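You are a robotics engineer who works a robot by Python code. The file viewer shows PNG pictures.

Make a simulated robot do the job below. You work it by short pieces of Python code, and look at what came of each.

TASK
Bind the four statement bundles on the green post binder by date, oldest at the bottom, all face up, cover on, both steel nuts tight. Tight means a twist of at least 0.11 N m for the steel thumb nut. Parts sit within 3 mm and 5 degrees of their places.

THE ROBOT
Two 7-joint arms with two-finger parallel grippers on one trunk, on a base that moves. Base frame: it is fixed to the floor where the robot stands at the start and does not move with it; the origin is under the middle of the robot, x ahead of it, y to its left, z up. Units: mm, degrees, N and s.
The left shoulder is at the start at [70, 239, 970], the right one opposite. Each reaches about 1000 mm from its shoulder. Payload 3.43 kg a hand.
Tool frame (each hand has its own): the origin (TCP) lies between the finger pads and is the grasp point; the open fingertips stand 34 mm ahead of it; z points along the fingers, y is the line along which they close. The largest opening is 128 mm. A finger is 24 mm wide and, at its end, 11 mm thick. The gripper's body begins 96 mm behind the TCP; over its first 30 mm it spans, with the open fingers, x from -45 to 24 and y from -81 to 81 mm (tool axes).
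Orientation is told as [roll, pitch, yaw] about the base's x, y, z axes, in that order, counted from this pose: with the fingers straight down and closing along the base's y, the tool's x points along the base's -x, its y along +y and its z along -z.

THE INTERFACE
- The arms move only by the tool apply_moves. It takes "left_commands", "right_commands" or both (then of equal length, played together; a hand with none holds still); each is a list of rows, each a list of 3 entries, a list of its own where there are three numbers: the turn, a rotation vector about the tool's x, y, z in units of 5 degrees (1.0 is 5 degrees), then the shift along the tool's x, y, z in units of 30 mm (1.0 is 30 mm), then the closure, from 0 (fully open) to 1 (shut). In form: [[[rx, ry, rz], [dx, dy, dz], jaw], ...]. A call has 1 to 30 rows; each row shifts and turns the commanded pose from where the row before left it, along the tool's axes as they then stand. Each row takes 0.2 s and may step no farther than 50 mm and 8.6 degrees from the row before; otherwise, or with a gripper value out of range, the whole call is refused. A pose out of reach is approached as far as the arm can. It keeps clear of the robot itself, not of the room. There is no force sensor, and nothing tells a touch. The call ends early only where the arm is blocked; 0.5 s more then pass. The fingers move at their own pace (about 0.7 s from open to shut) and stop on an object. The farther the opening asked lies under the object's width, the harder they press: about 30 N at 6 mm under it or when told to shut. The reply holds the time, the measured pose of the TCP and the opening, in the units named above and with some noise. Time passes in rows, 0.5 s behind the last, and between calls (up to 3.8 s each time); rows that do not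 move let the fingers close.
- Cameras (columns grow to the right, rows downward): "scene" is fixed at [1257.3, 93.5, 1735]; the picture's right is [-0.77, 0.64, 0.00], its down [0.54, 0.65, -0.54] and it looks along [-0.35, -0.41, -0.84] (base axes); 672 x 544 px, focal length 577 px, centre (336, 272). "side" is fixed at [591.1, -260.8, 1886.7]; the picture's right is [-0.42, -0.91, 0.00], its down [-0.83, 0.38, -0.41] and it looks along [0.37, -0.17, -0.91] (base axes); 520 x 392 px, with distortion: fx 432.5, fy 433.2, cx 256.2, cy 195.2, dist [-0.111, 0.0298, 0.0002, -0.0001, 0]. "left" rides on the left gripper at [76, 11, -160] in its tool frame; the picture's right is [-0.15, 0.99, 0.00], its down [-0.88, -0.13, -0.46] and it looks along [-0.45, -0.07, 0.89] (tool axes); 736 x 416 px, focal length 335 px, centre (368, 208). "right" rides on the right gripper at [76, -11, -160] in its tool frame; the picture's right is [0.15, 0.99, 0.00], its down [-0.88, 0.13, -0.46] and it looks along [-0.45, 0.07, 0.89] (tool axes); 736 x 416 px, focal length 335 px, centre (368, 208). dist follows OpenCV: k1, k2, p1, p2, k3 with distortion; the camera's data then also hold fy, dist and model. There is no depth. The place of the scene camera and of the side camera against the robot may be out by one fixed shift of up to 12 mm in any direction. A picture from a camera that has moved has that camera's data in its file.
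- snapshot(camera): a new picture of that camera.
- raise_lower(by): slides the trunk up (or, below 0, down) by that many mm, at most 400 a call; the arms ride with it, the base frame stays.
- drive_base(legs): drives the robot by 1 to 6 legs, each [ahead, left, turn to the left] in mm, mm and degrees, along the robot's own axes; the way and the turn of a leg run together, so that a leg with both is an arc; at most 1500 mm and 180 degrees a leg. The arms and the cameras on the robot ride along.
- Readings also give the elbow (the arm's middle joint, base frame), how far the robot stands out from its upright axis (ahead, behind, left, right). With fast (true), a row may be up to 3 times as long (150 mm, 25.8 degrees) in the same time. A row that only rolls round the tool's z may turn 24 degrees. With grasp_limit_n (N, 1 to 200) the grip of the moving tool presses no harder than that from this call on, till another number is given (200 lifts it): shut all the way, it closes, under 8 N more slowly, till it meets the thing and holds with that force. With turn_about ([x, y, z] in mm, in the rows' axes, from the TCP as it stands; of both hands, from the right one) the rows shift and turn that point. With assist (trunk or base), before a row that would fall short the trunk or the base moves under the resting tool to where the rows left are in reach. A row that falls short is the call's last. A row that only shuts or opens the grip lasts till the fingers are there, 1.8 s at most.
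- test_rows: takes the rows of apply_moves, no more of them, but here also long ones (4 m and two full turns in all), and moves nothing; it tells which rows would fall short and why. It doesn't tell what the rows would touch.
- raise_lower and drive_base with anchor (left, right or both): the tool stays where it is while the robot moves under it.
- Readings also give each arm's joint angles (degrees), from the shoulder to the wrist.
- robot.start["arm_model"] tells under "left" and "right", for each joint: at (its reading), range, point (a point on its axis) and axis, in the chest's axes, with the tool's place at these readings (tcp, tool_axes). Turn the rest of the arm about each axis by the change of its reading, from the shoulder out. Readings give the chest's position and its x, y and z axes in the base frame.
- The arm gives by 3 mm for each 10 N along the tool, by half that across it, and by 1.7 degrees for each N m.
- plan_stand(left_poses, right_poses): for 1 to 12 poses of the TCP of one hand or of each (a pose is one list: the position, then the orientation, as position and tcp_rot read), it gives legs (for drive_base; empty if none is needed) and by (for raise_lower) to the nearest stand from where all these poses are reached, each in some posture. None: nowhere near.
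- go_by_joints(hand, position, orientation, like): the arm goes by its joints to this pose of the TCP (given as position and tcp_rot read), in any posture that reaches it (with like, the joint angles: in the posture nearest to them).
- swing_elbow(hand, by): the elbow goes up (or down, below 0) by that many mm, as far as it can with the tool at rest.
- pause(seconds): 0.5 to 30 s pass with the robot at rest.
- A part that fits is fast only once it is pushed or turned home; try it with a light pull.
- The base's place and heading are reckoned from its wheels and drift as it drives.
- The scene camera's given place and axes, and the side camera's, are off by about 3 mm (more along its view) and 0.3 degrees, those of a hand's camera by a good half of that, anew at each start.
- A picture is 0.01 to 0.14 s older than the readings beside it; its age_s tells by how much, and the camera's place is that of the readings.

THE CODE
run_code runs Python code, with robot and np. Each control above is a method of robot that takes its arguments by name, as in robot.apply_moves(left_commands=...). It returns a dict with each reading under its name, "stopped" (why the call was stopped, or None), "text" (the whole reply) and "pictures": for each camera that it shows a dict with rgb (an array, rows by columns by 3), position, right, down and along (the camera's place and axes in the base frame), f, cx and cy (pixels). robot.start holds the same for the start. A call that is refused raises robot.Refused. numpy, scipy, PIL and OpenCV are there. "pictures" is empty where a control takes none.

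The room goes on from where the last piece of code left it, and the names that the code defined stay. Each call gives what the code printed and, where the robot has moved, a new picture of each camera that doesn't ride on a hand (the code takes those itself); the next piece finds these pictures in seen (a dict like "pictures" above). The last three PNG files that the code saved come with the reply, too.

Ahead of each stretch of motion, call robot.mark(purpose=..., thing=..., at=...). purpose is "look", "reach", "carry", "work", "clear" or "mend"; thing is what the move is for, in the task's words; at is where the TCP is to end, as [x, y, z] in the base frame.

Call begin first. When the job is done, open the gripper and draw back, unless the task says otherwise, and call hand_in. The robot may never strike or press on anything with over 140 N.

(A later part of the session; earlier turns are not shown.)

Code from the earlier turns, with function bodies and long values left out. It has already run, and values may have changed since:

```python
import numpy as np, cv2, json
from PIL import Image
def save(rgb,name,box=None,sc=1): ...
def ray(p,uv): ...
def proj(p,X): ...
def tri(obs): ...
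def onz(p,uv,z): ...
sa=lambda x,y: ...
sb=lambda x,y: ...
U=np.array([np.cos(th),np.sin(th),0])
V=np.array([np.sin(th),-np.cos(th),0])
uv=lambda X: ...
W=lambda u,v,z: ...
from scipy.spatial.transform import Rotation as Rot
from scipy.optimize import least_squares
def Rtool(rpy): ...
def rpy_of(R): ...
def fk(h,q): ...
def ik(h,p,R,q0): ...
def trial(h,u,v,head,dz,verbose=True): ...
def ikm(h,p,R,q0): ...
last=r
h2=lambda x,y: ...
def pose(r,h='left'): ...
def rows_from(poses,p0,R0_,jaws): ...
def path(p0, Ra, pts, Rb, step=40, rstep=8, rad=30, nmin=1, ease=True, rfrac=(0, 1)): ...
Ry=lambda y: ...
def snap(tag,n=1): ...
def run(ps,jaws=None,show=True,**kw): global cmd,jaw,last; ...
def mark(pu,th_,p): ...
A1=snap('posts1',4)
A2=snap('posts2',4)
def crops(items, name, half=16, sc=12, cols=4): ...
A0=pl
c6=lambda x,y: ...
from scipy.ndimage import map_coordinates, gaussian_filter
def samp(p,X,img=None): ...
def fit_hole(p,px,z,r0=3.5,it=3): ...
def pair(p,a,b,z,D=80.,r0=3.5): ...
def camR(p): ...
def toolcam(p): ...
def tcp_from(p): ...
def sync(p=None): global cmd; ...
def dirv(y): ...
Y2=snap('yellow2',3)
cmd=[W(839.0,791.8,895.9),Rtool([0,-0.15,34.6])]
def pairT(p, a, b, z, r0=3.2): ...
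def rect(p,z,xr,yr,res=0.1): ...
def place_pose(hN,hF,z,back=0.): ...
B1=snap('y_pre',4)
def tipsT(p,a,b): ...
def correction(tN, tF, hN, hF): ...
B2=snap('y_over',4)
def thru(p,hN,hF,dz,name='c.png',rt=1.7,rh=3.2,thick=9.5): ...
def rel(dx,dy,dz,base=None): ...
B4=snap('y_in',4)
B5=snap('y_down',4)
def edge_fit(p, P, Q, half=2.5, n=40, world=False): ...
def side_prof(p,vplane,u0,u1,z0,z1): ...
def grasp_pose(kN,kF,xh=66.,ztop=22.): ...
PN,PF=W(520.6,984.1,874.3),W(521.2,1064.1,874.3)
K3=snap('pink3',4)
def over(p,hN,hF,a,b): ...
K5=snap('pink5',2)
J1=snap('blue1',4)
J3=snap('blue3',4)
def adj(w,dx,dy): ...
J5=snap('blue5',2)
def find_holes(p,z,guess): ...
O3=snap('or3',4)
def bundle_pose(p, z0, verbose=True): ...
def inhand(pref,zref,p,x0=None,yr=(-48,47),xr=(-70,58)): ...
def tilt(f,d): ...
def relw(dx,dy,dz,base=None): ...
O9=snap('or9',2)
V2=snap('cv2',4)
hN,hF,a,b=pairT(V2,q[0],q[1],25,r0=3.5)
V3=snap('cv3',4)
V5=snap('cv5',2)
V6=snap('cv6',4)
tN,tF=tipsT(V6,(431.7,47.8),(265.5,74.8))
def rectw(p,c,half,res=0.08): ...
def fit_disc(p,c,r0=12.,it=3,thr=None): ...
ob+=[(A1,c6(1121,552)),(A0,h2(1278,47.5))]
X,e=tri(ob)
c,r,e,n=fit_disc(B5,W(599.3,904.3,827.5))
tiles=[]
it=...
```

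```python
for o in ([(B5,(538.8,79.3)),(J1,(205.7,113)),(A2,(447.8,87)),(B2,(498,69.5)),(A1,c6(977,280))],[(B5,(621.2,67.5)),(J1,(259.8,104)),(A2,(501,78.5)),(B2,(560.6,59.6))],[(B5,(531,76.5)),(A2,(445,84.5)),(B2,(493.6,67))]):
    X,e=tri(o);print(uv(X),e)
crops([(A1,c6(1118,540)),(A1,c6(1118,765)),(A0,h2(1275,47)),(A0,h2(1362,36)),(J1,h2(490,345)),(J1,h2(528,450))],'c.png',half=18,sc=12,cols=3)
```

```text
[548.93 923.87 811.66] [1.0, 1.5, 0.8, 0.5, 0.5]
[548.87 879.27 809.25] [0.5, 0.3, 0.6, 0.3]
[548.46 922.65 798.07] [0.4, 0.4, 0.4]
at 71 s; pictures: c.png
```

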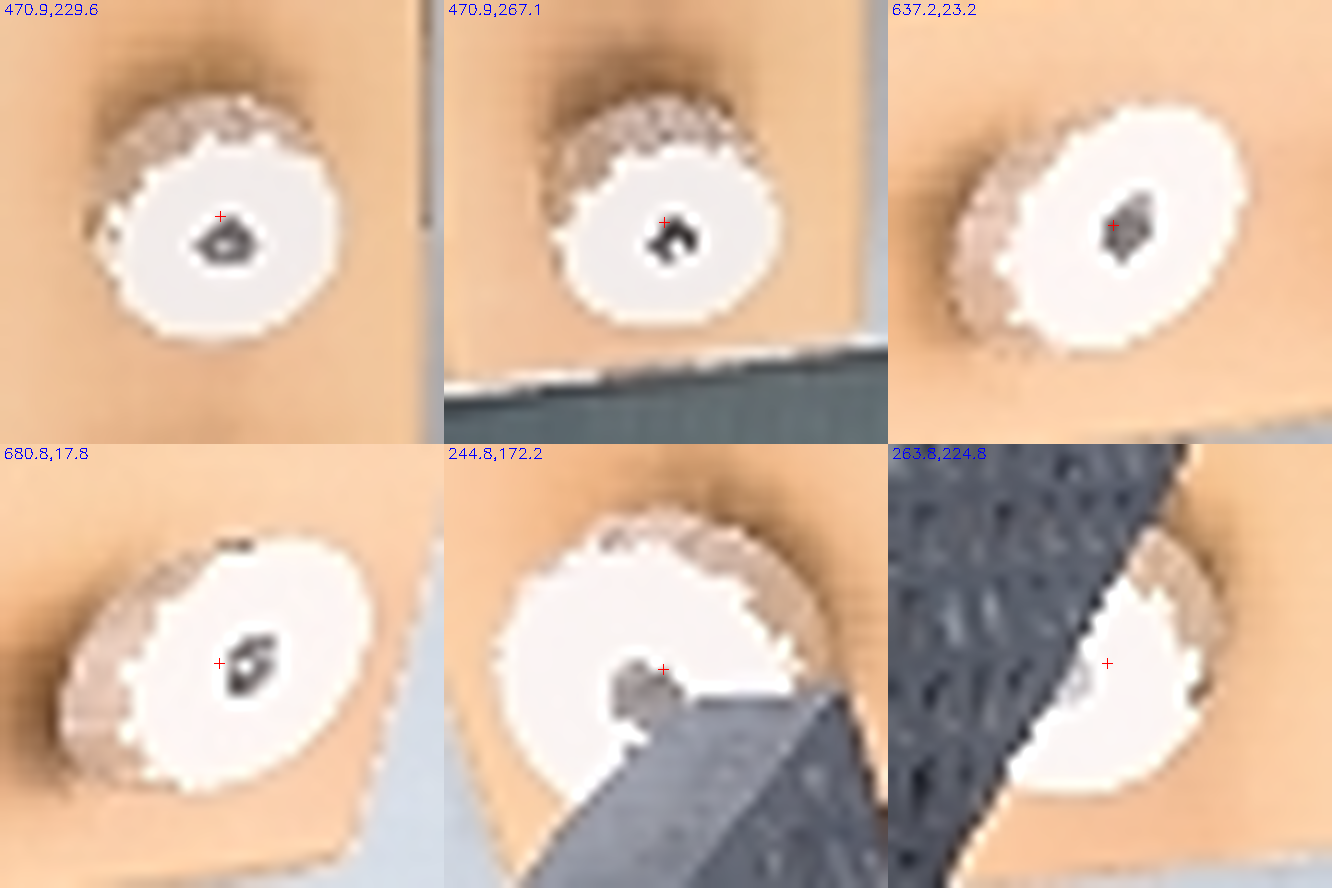

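```python
N1=W(599.7,903.6,826.5)
mark('reach','first steel thumb nut',N1+[0,0,24])
up=cmd[0].copy();up[2]=918
tg=N1+[0,0,46]
ps=path(*cmd,[up,tg+[0,0,42]+12*V,tg],Ry(55),step=26,rad=22,rfrac=(.15,.9))
jw=[0. if p[2]<906 and i<3 else None for i,(p,R) in enumerate(ps)]
k=max(i for i,x in enumerate(jw) if x==0.)+1
jw=[0.]*k+[min(0.66,0.22*(i+1)) for i in range(len(ps)-k)]
for (p,R),j in zip(ps,jw): print(uv(p),round(j,2))
run(ps,jw)
M1=snap('n1a',4);save(M1['rgb'],'l1.png',None,2)
```

```text
[ 586.3  1023.83  900.73] 0.0
[ 588.01 1010.01  916.91] 0.22
[590.99 985.97 916.78] 0.44
[593.96 961.93 916.  ] 0.66
[596.94 937.88 915.22] 0.66
[599.33 916.24 906.28] 0.66
[599.7  906.93 884.16] 0.66
[599.7 903.6 872.5] 0.66
t 73.5 at [599.2  903.37 872.7 ] rot [-0.3, -0.2, 54.8] err [-0.5  -0.23  0.2 ] w 42.9 q [115.8, 44.2, -108.2, 93.1, 107.6, -89.3, 156.8] stop None
at 74 s; pictures: scene, side, l1.png
```

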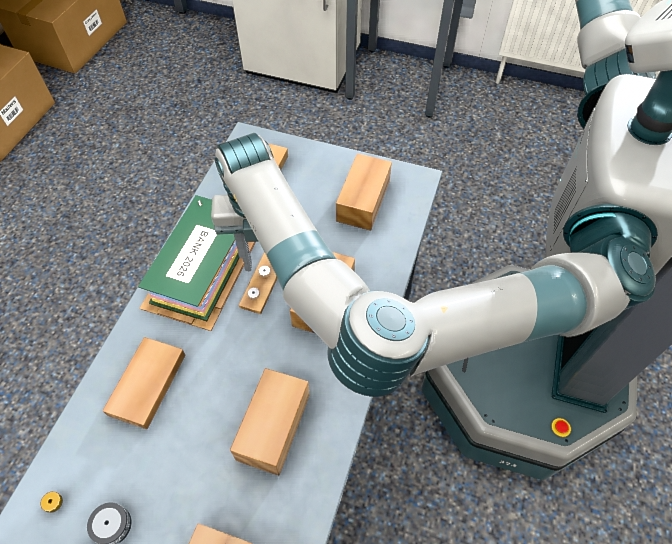

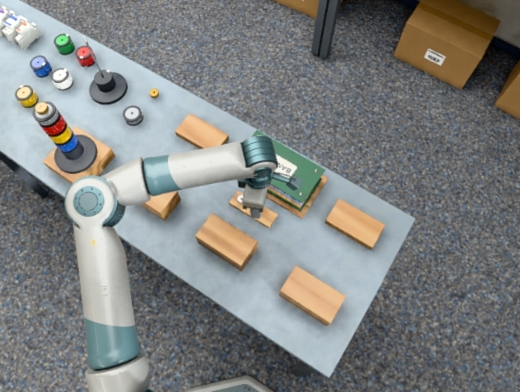

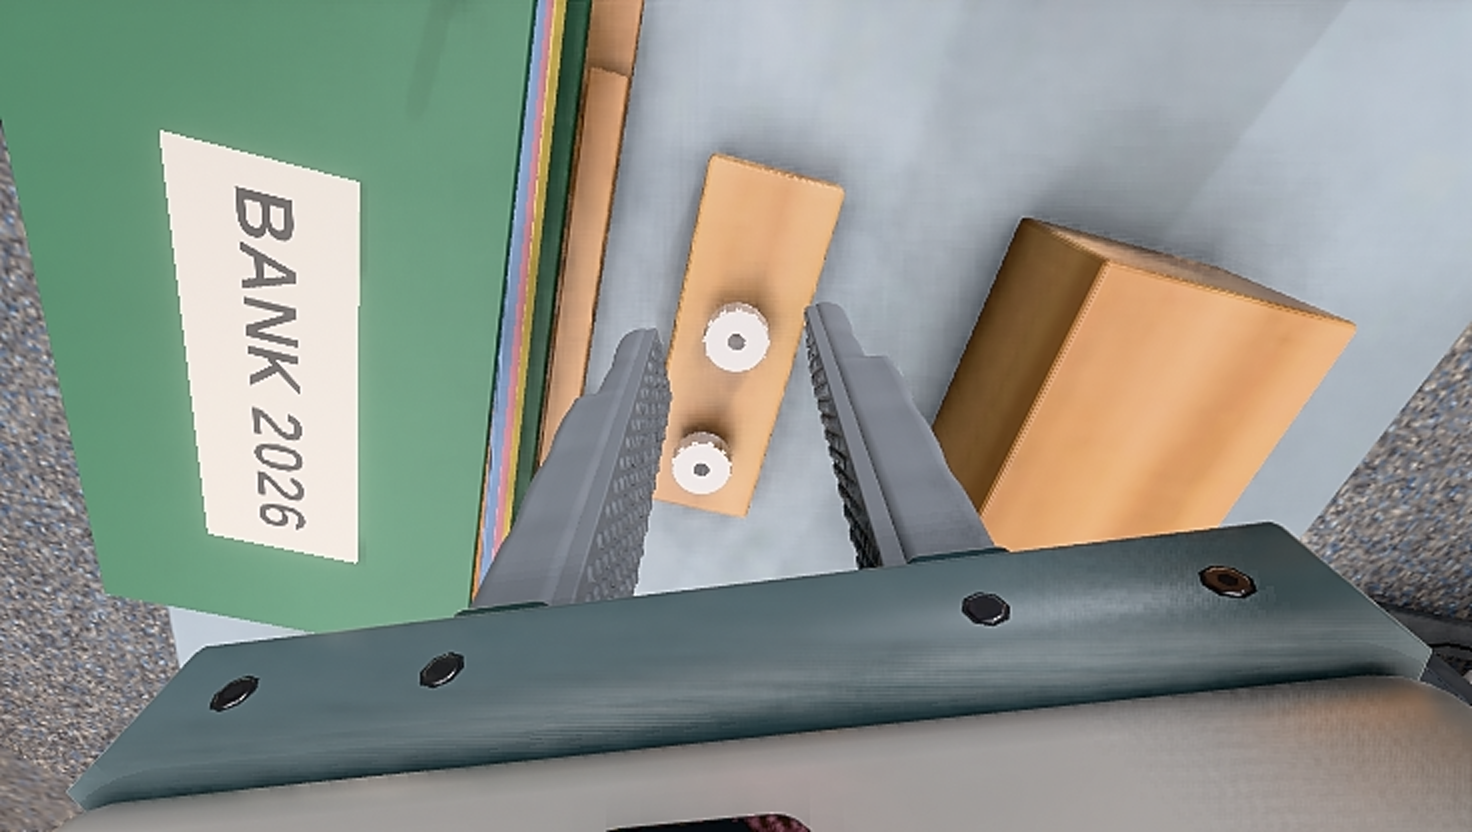

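```python
tM=toolcam(M1)
c,r,e,n=fit_disc(tM,onz(tM,h2(736,341),46),r0=10.4);print('nut1 tool',c,r,e,n)
qn=proj(tM,c)[0]
X,e=tri(ob+[(M1,qn)]*5);print(uv(X),e)
c2,r,e,n=fit_disc(tM,onz(tM,h2(701,468),46),r0=10.4);print('nut2 tool',c2,r,e,n,uv(onz(M1,proj(tM,c2)[0],826.5)))
print(uv(tcp_from(M1)[0]))
ims=[]
for p,off in ((Y2,127.9/2),(M1,42.9/2)):
    ims.append(np.hstack([rect(p,34,(-18,18),(-20-off,10-off),.05),rect(p,34,(-18,18),(-10+off,20+off),.05)]))
im=np.vstack(ims).copy()
for k in range(0,1200,100): im[:,k]=im[:,k]//2
for k in (120,600,840,1320): im[k]=im[k]//2
Image.fromarray(im).save('c.png')
```

```text
nut1 tool [-1.26 -0.74 46.  ] 10.510821874983668 0.2050261707798331 120
[600.34 903.06 825.67] [0.8, 0.5, 0.8, 0.9, 0.6, 1.0, 1.3, 0.7, 0.8, 0.3, 1.3, 0.6, 0.6, 0.3, 0.6, 0.6, 0.6, 0.6, 0.6]
nut2 tool [-47.68 -20.48  46.  ] 10.347309314421041 0.10067118865448244 120 [651.33 903.47 826.5 ]
[598.86 902.76 872.81]
at 74 s; pictures: c.png
```

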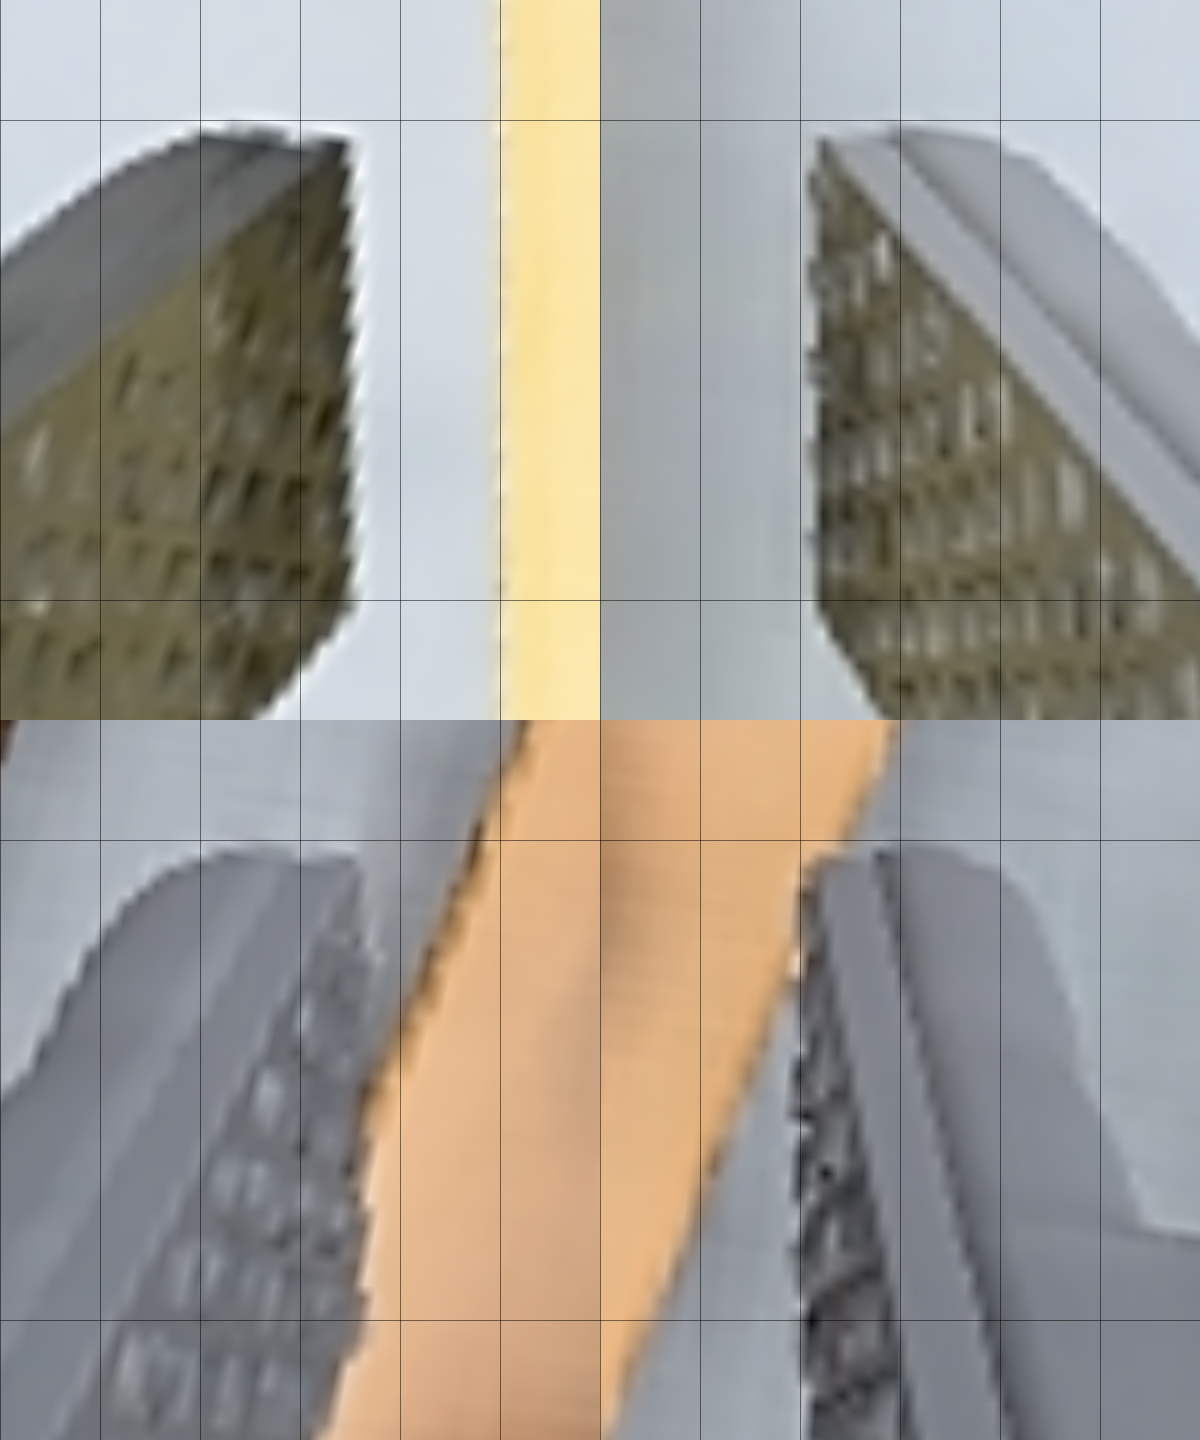

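```python
AX=np.array([0.45,-0.65])
run([rel(-1.0,0,7),rel(-2.0,-0.1,17),rel(-2.0,-0.1,24.5)])
M2=snap('n1b',4);tM=toolcam(M2)
def nut_tool(p,z,guess=(0,-0.6)):
    t=toolcam(p)
    q=fit_hole(t,proj(t,[guess[0],guess[1],z])[0],z,r0=2.6)
    ch=onz(t,q[0],z)
    c,r,e,n=fit_disc(t,ch,r0=10.4);print('nut: hole',ch,'r %.2f'%q[1],'disc',c,'r %.2f e %.2f'%(r,e),n)
    return ch,c,r
nut_tool(M2,22.5);print(uv(tcp_from(M2)[0]))
save(M2['rgb'],'l1.png',(300,120,440,260),8)
```

```text
t 74.6 at [603.25 903.33 848.4 ] rot [-0.2, -0.3, 54.8] err [1.67 0.41 0.4 ] w 42.9 q [113.8, 45.0, -108.6, 94.1, 106.0, -87.5, 157.1] stop None
nut: hole [ 1.32  0.13 22.5 ] r 2.82 disc [ 1.42  0.17 22.5 ] r 10.46 e 0.18 120
[602.12 902.23 847.52]
at 75 s; pictures: scene, side, l1.png
```

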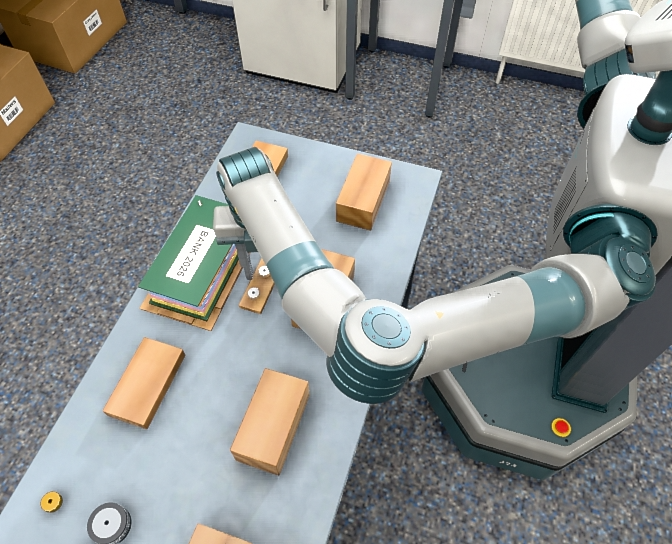

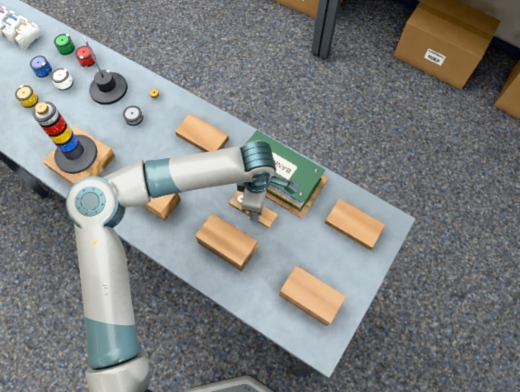

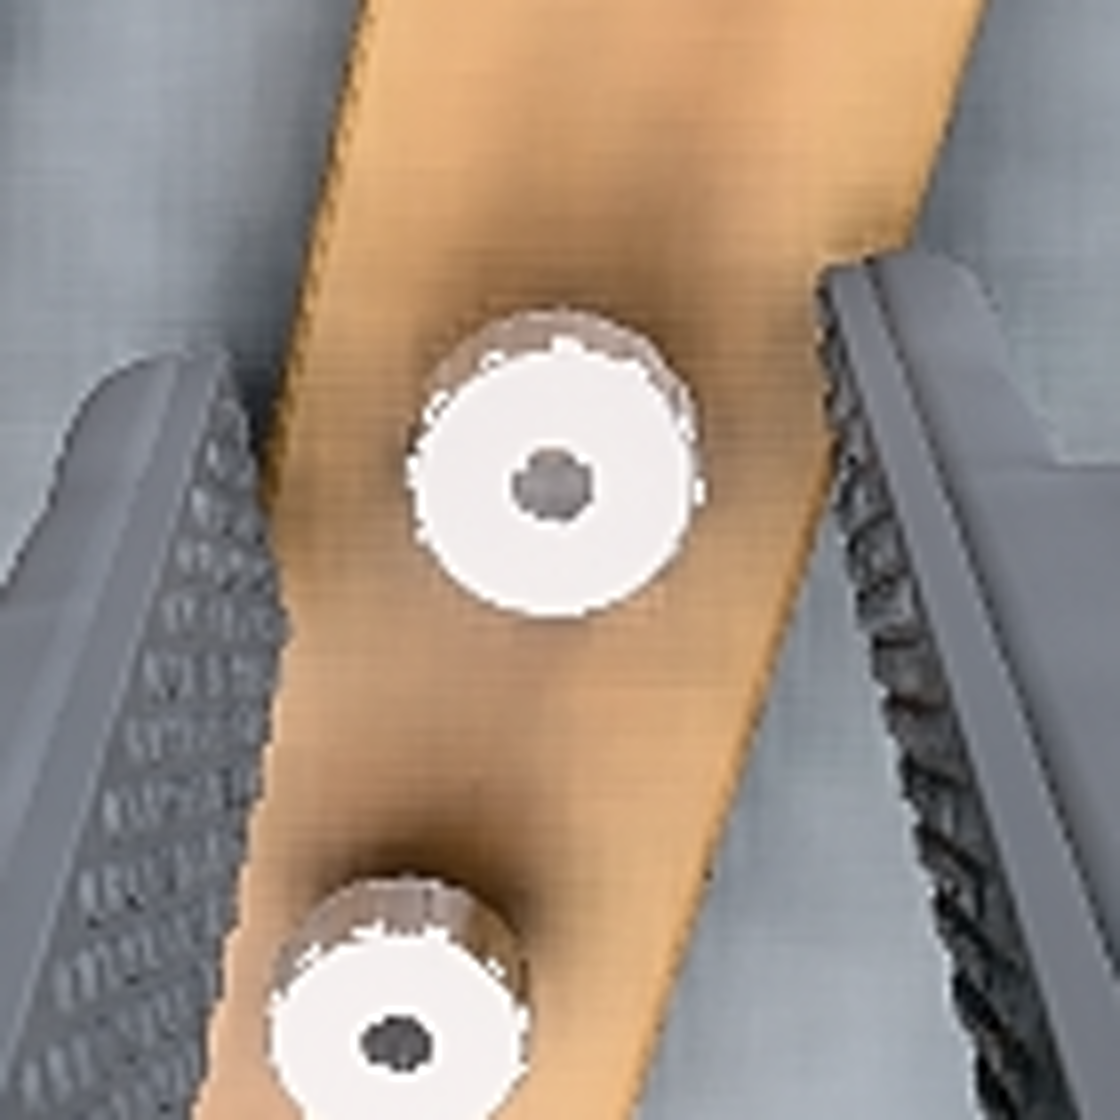

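```python
run([rel(1.1,0.6,0),rel(1.1,0.6,0)],[0.72,1.0],grasp_limit_n=12)
if last['left_width']>24: run([tuple(cmd)],[1.0])
M3=snap('n1c',4)
nut_tool(M3,22.5);print(uv(tcp_from(M3)[0]))
save(M3['rgb'],'l1.png',(300,120,440,260),8)
```

```text
t 76.3 at [602.17 903.35 848.5 ] rot [-0.1, -0.3, 54.8] err [1.83 0.56 0.5 ] w 19.9 q [114.6, 44.6, -109.8, 94.0, 106.8, -87.0, 156.8] stop None
nut: hole [ 0.37 -0.7  22.5 ] r 2.85 disc [ 0.41 -0.7  22.5 ] r 10.25 e 0.14 120
[600.14 902.   848.73]
at 76 s; pictures: scene, side, l1.png
```

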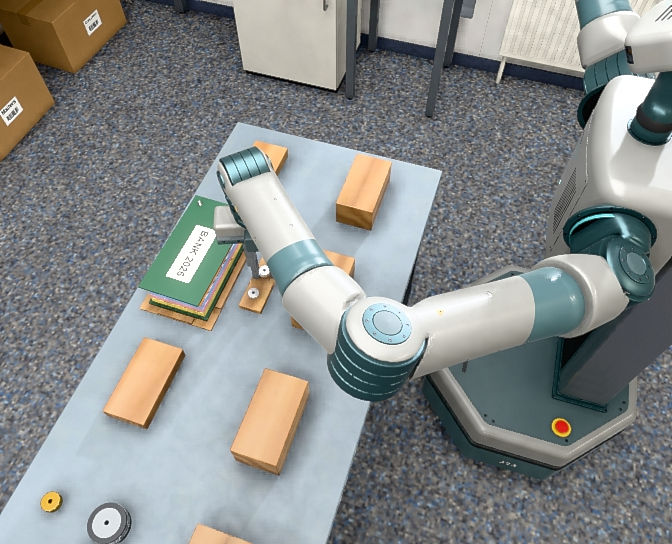

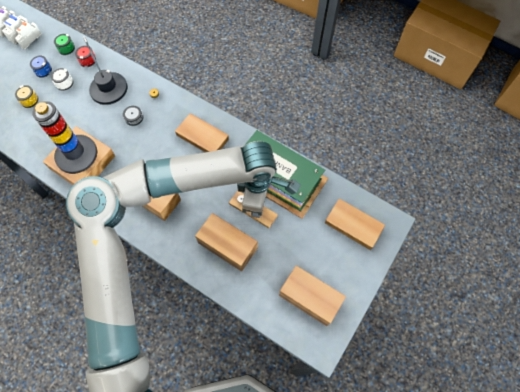

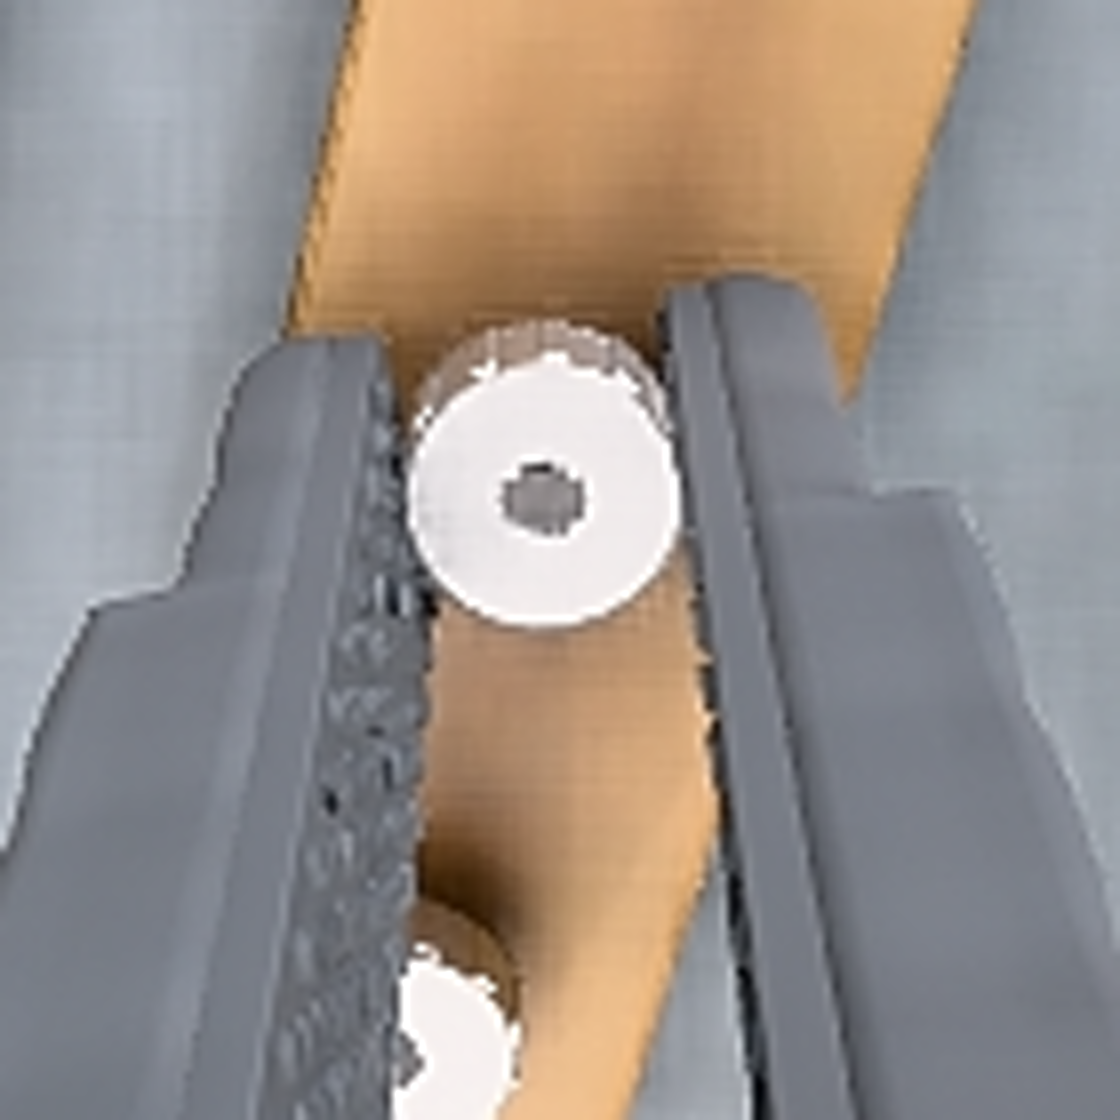

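```python
nT=np.array([0.3,-0.7,22.3])
Rn=Ry(65)
p=PN-Rn@np.array([nT[0]+11.5,nT[1],0]);p[2]=874.3+44
mark('carry','first steel thumb nut',PN+[0,0,34])
up=cmd[0].copy();up[2]=922
ps=path(*cmd,[up,p],Rn,step=26,rad=28,rfrac=(.2,.9))
print(robot.test_rows(left_commands=rows_from(ps,*cmd,[1]*99))['text'])
run(ps)
M4=snap('n1d',4);save(M4['rgb'],'l1.png',None,2)
nut_tool(M4,22.3)
qs=proj(M4,[PN,PF]);crops([(M4,q) for q in qs],'c.png',half=16,sc=18,cols=2)
```

```text
every row is in reach
t 78.3 at [529.49 976.78 919.2 ] rot [-0.1, -0.1, 64.9] err [-0.66 -0.36  0.9 ] w 19.9 q [115.4, 29.3, -106.9, 72.8, 111.9, -92.8, 161.8] stop None
nut: hole [ 0.34 -0.69 22.3 ] r 2.78 disc [ 0.49 -0.67 22.3 ] r 10.20 e 0.15 120
at 78 s; pictures: scene, side, l1.png, c.png
```

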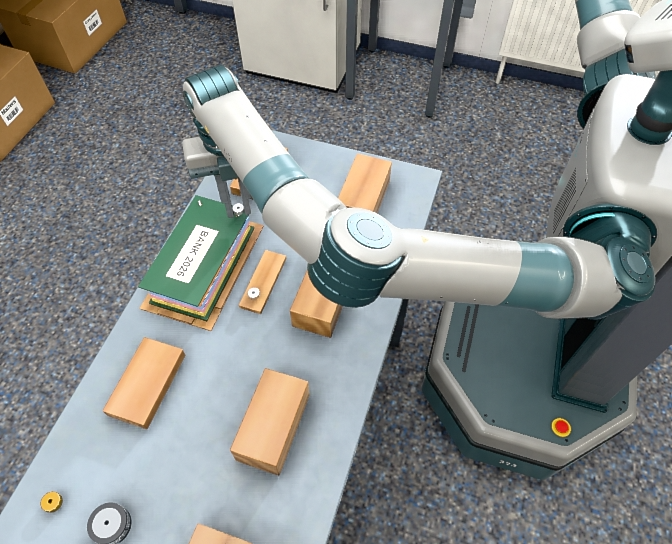

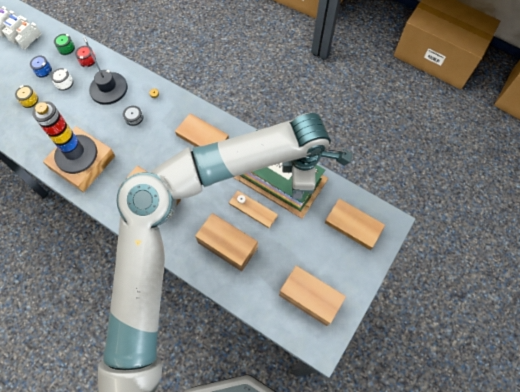

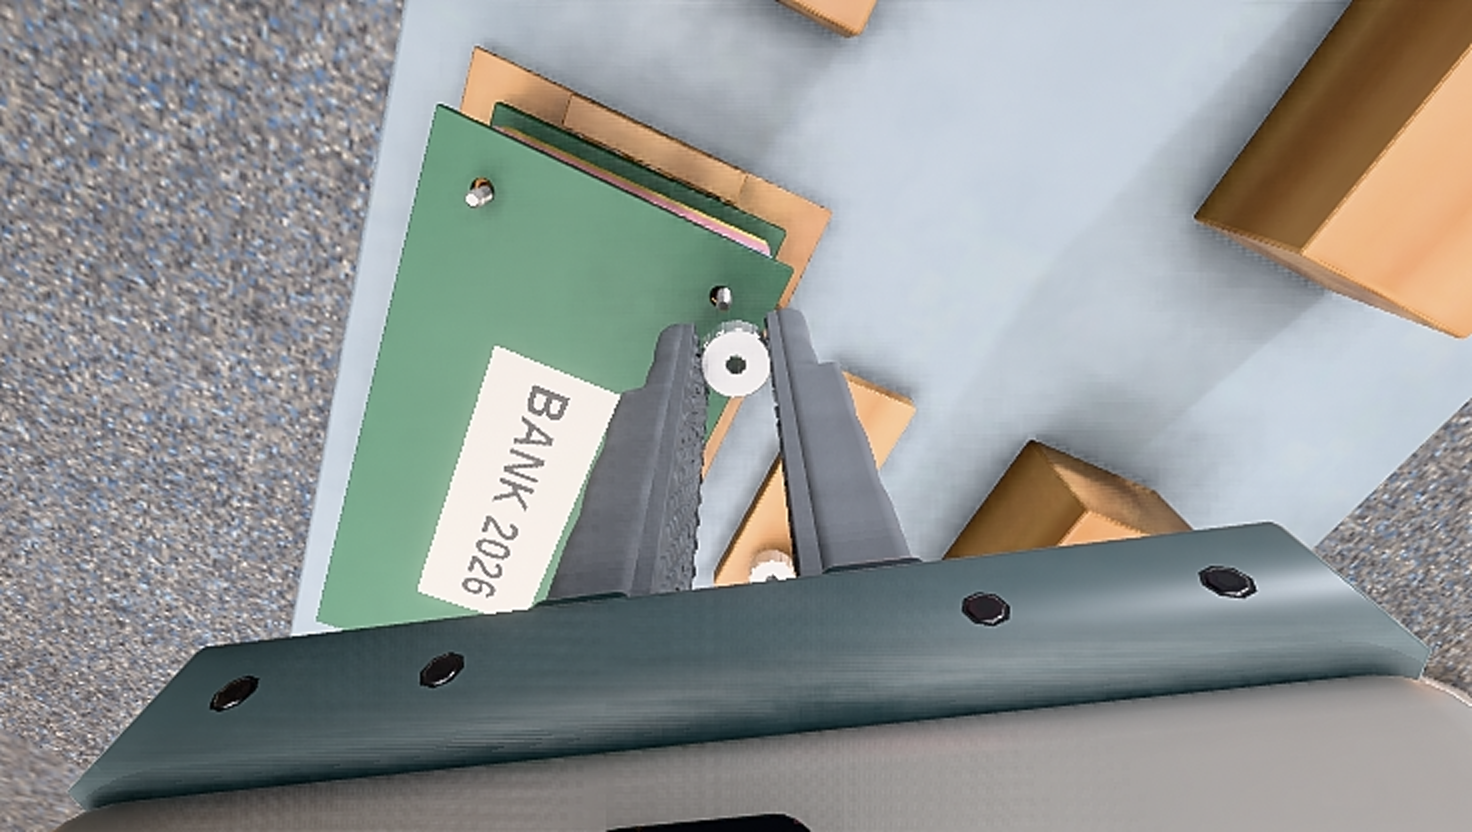

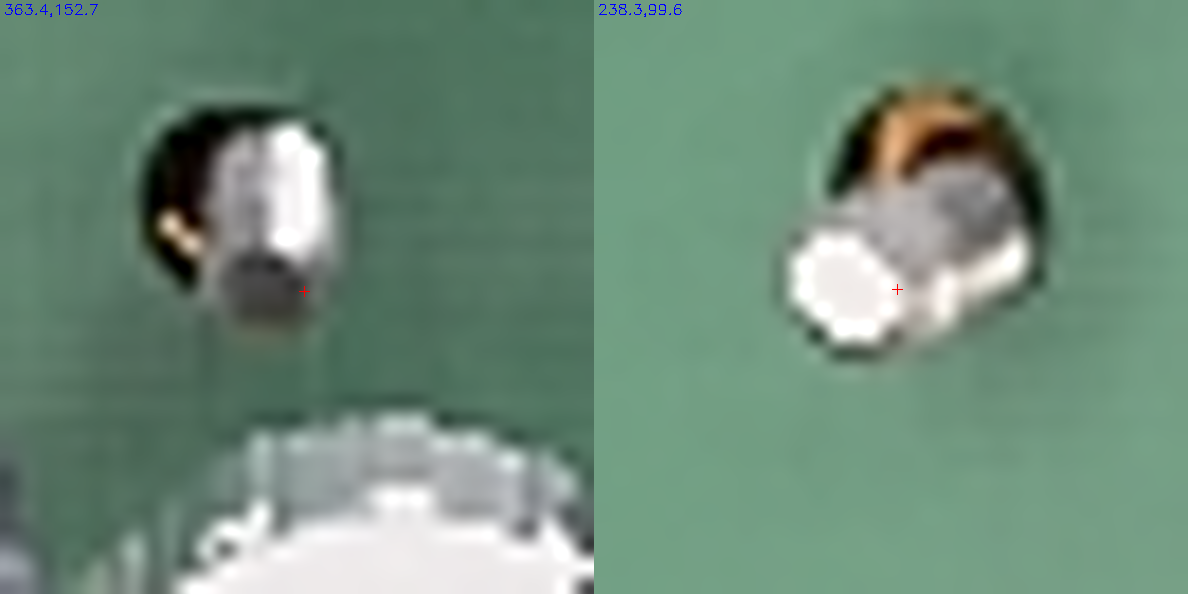

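```python
tN,tF=tipsT(M4,(361.1,152.9),(235.5,99.4));print(tN,tF,uv(tcp_from(M4)[0]))
MASK=np.ones((416,736),np.uint8)
cv2.fillPoly(MASK,[(np.array([(650,295),(815,295),(850,350),(930,570),(520,620),(610,380),(640,372)])/2).astype(np.int32),(np.array([(0,660),(200,635),(1270,510),(1472,640),(1472,832),(0,832)])/2).astype(np.int32)],0)
MASK[:4]=0;MASK[:,:4]=0;MASK[:,-4:]=0
def cover_pts(tN,tF,dz=11.3):
    ey=(tN-tF)/80;ex=np.array([ey[1],-ey[0],0]);m=(tN+tF)/2+[0,0,dz]
    xs,ys=np.meshgrid(np.arange(-206,21,.6),np.arange(-61,61,.6));xs,ys=xs.ravel(),ys.ravel()
    ok=(np.hypot(xs,np.abs(ys)-40)>10)&((xs>15)|(np.abs(ys)>56)|((xs<-45)&(np.abs(ys)<27)))
    return m+xs[ok,None]*ex+ys[ok,None]*ey
def track(pref,X,p,x0,c=None,tilt=None):
    t=toolcam(p);c=np.zeros(3) if c is None else c
    tf=lambda x,X:Rot.from_rotvec(x[:3],degrees=True).apply(X-c)+c+x[3:]
    def okk(X):
        q=proj(t,X).round().astype(int);i=(q[:,0]>=0)&(q[:,0]<736)&(q[:,1]>=0)&(q[:,1]<416);o=np.zeros(len(X),bool);o[i]=MASK[q[i,1],q[i,0]]>0;return o
    def prep(q,sg):
        im=q['rgb'].astype(float);g=(im[...,0]+im[...,2])/2;return gaussian_filter(g,sg)-gaussian_filter(g,sg*2.5)
    def sm(g,X):
        q=proj(t,X);return map_coordinates(g,[q[:,1],q[:,0]],order=1,mode='nearest')
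    x=np.array(x0,float);X=X[okk(X)&okk(tf(x,X))]
    for sg in (2.0,0.9):
        ga,gb=prep(pref,sg),prep(p,sg);ref=sm(ga,X);k=np.abs(ref)>1.5;Xk,ref=X[k],ref[k]
        f=lambda x:np.r_[sm(gb,tf(x,Xk))-ref,300*(x[:2]-np.array(x0[:2]))]
        x=least_squares(f,x,loss='soft_l1',f_scale=4,jac='3-point').x
    return x,lambda Y:tf(x,np.atleast_2d(Y))[0]
Xc=cover_pts(tN,tF);refM=(M4,Xc,tN.copy(),tF.copy())
d=tN-nT
run([rel(d[0]*.5,d[1]*.5,1),rel(d[0]+.3,d[1],3)])
M5=snap('n1e',4)
x,tf=track(M4,Xc,M5,[0,0,0,-d[0],-d[1],-3],c=tN);print(x,'near tip',tf(tN),'far',tf(tF),'nut',nT)
crops([(M5,proj(toolcam(M5),tf(tF))[0]),(M5,proj(toolcam(M5),nT)[0])],'c.png',half=26,sc=12,cols=2)
```

```text
[11.79 -3.06 43.56] [ 54.64 -70.61  43.56] [529.31 976.47 918.49]
t 79.2 at [521.7  986.29 915.7 ] rot [0.0, -0.1, 64.9] err [0.2 0.8 0.4] w 19.9 q [114.5, 27.6, -106.7, 70.3, 111.7, -92.7, 161.0] stop None
[  0.24  -0.12   0.02 -11.58   3.49  -3.95] near tip [ 0.21  0.43 39.61] far [ 43.09 -67.11  39.42] nut [ 0.3 -0.7 22.3]
at 79 s; pictures: scene, side, c.png
```

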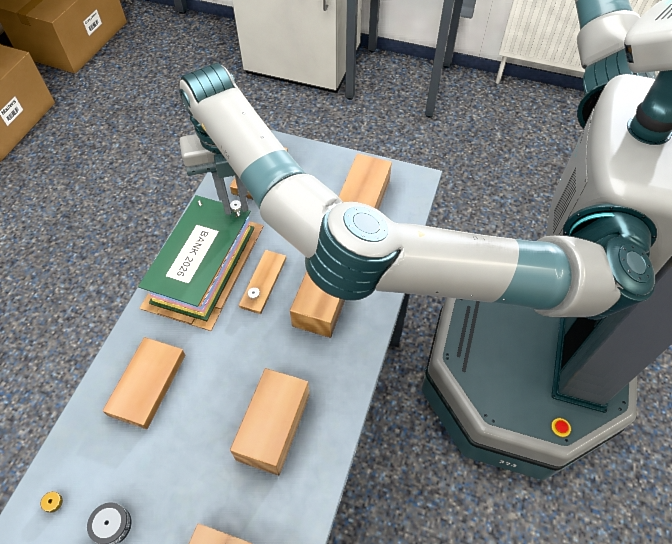

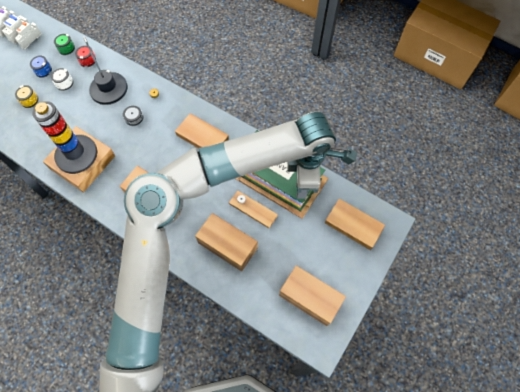

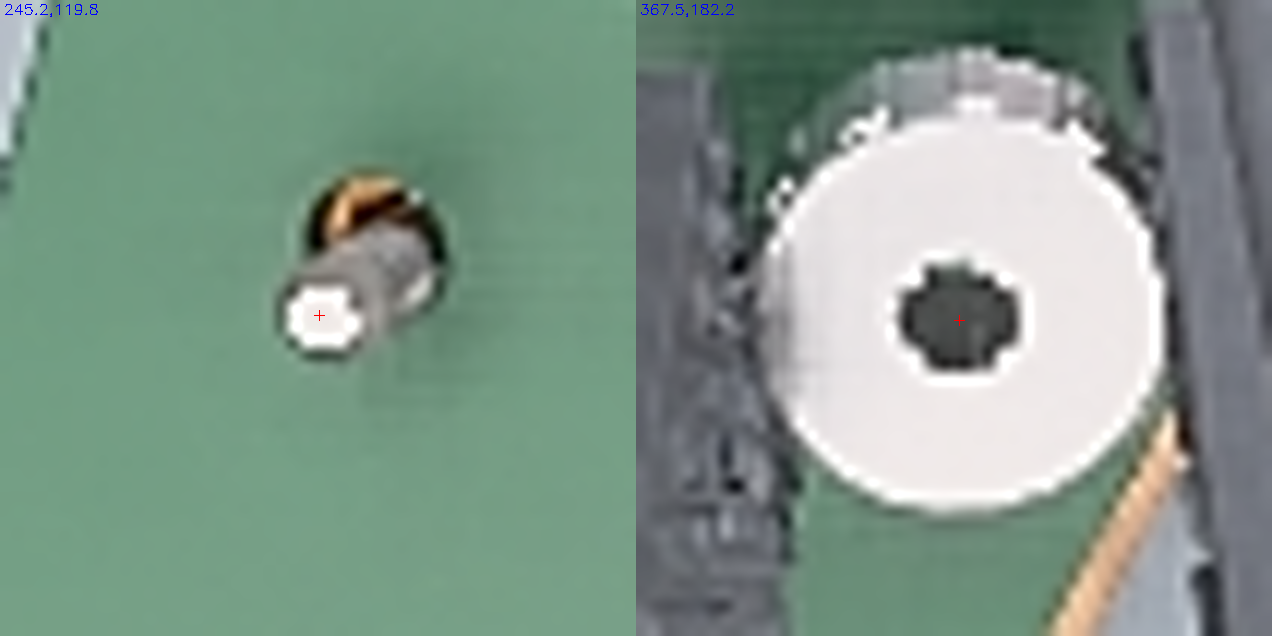

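```python
def where(tag,ref,x0,n=3,z=22.3):
    p=snap(tag,n);pr,Xc,t1,t2=ref
    x,tf=track(pr,Xc,p,x0,c=t1)
    ch=onz(toolcam(p),fit_hole(toolcam(p),proj(toolcam(p),[0.3,-0.7,z])[0],z,r0=2.7)[0],z)
    print(tag,'rot',x[:3],'post',tf(t1),'nut hole',ch,'cmd z %.1f'%cmd[0][2])
    return p,x
run([rel(0,1.1,0.3),rel(0,1.1,2),rel(0,1.1,4.5)])
x[3:]+=[0,-1.1,-4.5]
M6,x=where('n1f',refM,x)
```

```text
t 80.1 at [521.44 984.46 910.7 ] rot [0.0, -0.1, 64.9] err [ 0.52 -0.1  -0.1 ] w 19.9 q [114.3, 27.9, -106.7, 71.0, 111.5, -92.4, 161.4] stop None
n1f rot [ 0.22 -0.18 -0.03] post [ 0.4  -0.71 36.01] nut hole [ 0.36 -0.71 22.3 ] cmd z 910.8
at 80 s; pictures: scene, side
```

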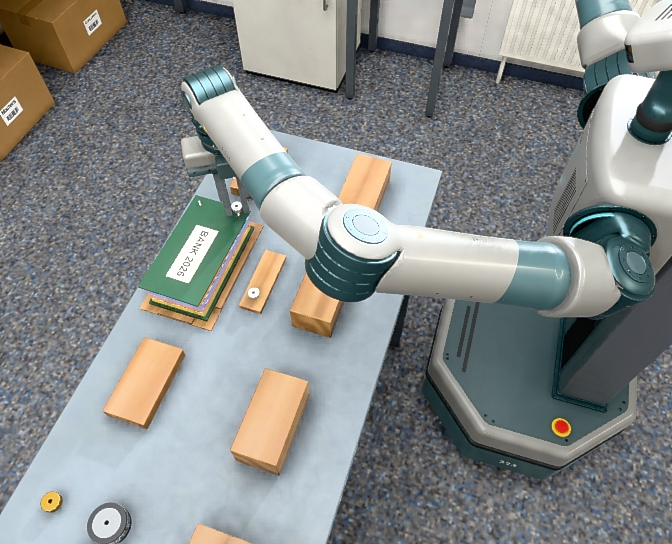

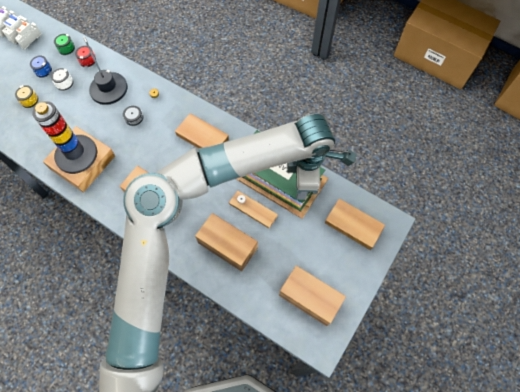

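```python
for k in range(3):
    run([rel(0,0,1.5),rel(0,0,3)])
    x[5]-=2.5
    Mk,x=where('n1g%d'%k,refM,x)
    lag=(refM[2][2]+x[5])-(cmd[0][2]-874.8);print('lag %.1f'%lag)
    if lag>1.2: break
crops([(Mk,proj(toolcam(Mk),nT)[0])],'c.png',half=36,sc=12,cols=1)
```

```text
t 81.0 at [521.07 984.11 908.3 ] rot [0.0, -0.1, 64.9] err [ 0.15 -0.45  0.5 ] w 19.9 q [114.1, 28.0, -106.8, 71.2, 111.4, -92.1, 161.5] stop None
n1g0 rot [ 0.21 -0.14 -0.  ] post [ 0.35 -0.13 33.26] nut hole [ 0.35 -0.73 22.3 ] cmd z 907.8
lag 0.3
t 81.7 at [521.57 984.43 904.9 ] rot [0.0, 0.0, 64.9] err [ 0.66 -0.13  0.1 ] w 19.9 q [113.9, 28.1, -106.8, 71.5, 111.2, -91.9, 161.7] stop None
n1g1 rot [ 0.21 -0.18 -0.02] post [ 0.74 -0.61 30.45] nut hole [ 0.37 -0.71 22.3 ] cmd z 904.8
lag 0.5
t 82.3 at [521.84 985.31 902.2 ] rot [0.0, 0.0, 64.9] err [0.93 0.75 0.4 ] w 19.9 q [113.6, 28.2, -106.8, 71.8, 111.1, -91.6, 161.8] stop None
n1g2 rot [ 0.16 -0.16  0.03] post [ 0.85 -0.76 26.89] nut hole [ 0.1  -0.68 22.3 ] cmd z 901.8
lag -0.1
at 82 s; pictures: scene, side, c.png
```

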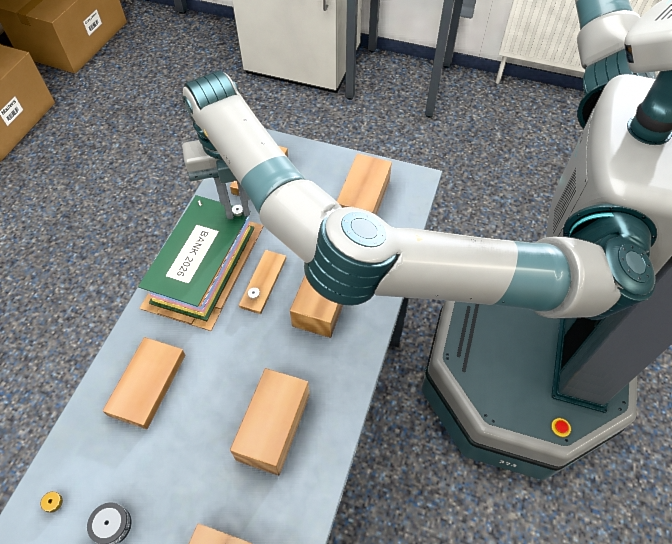

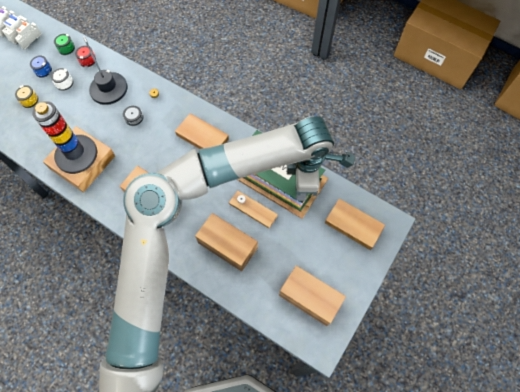

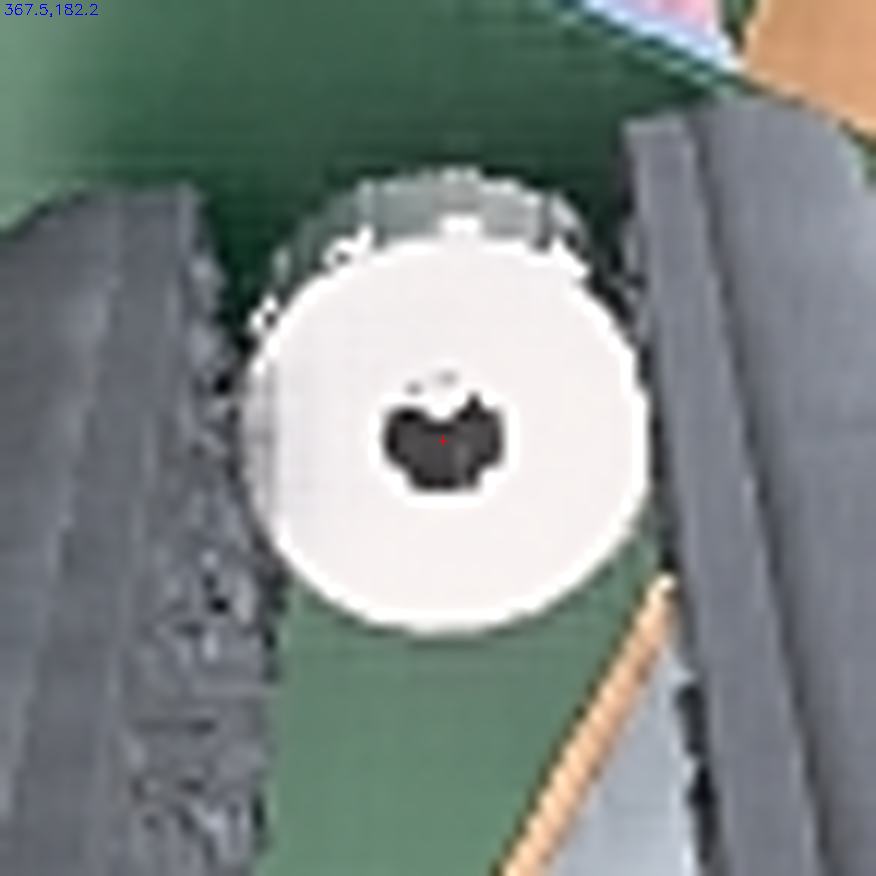

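```python
run([rel(0.3,0,1.2),rel(0.3,0,2.5)])
x[5]-=2
M7,x=where('n1h',refM,x)
print('lag %.1f'%((refM[2][2]+x[5])-(cmd[0][2]-874.8)))
crops([(Mk,proj(toolcam(Mk),nT)[0]),(M7,proj(toolcam(Mk),nT)[0])],'c.png',half=28,sc=12,cols=2)
print(fit_disc(toolcam(M7),nT,10.3),fit_disc(toolcam(Mk),nT,10.3))
```

```text
t 83.0 at [522.2 984.  901.1] rot [-0.1, 0.0, 64.9] err [ 1.54 -0.72  1.8 ] w 19.8 q [114.1, 28.1, -108.1, 72.0, 111.8, -90.7, 161.7] stop None
n1h rot [ 0.13 -0.17  0.13] post [ 0.61 -0.73 25.77] nut hole [ 0.63 -0.68 22.3 ] cmd z 899.3
lag 1.3
(array([ 0.45, -0.71, 22.3 ]), np.float64(10.339179927838781), np.float64(0.15172693292253836), 120) (array([ 0.38, -0.71, 22.3 ]), np.float64(10.332661247885573), np.float64(0.17533279718477512), 120)
at 83 s; pictures: scene, side, c.png
```

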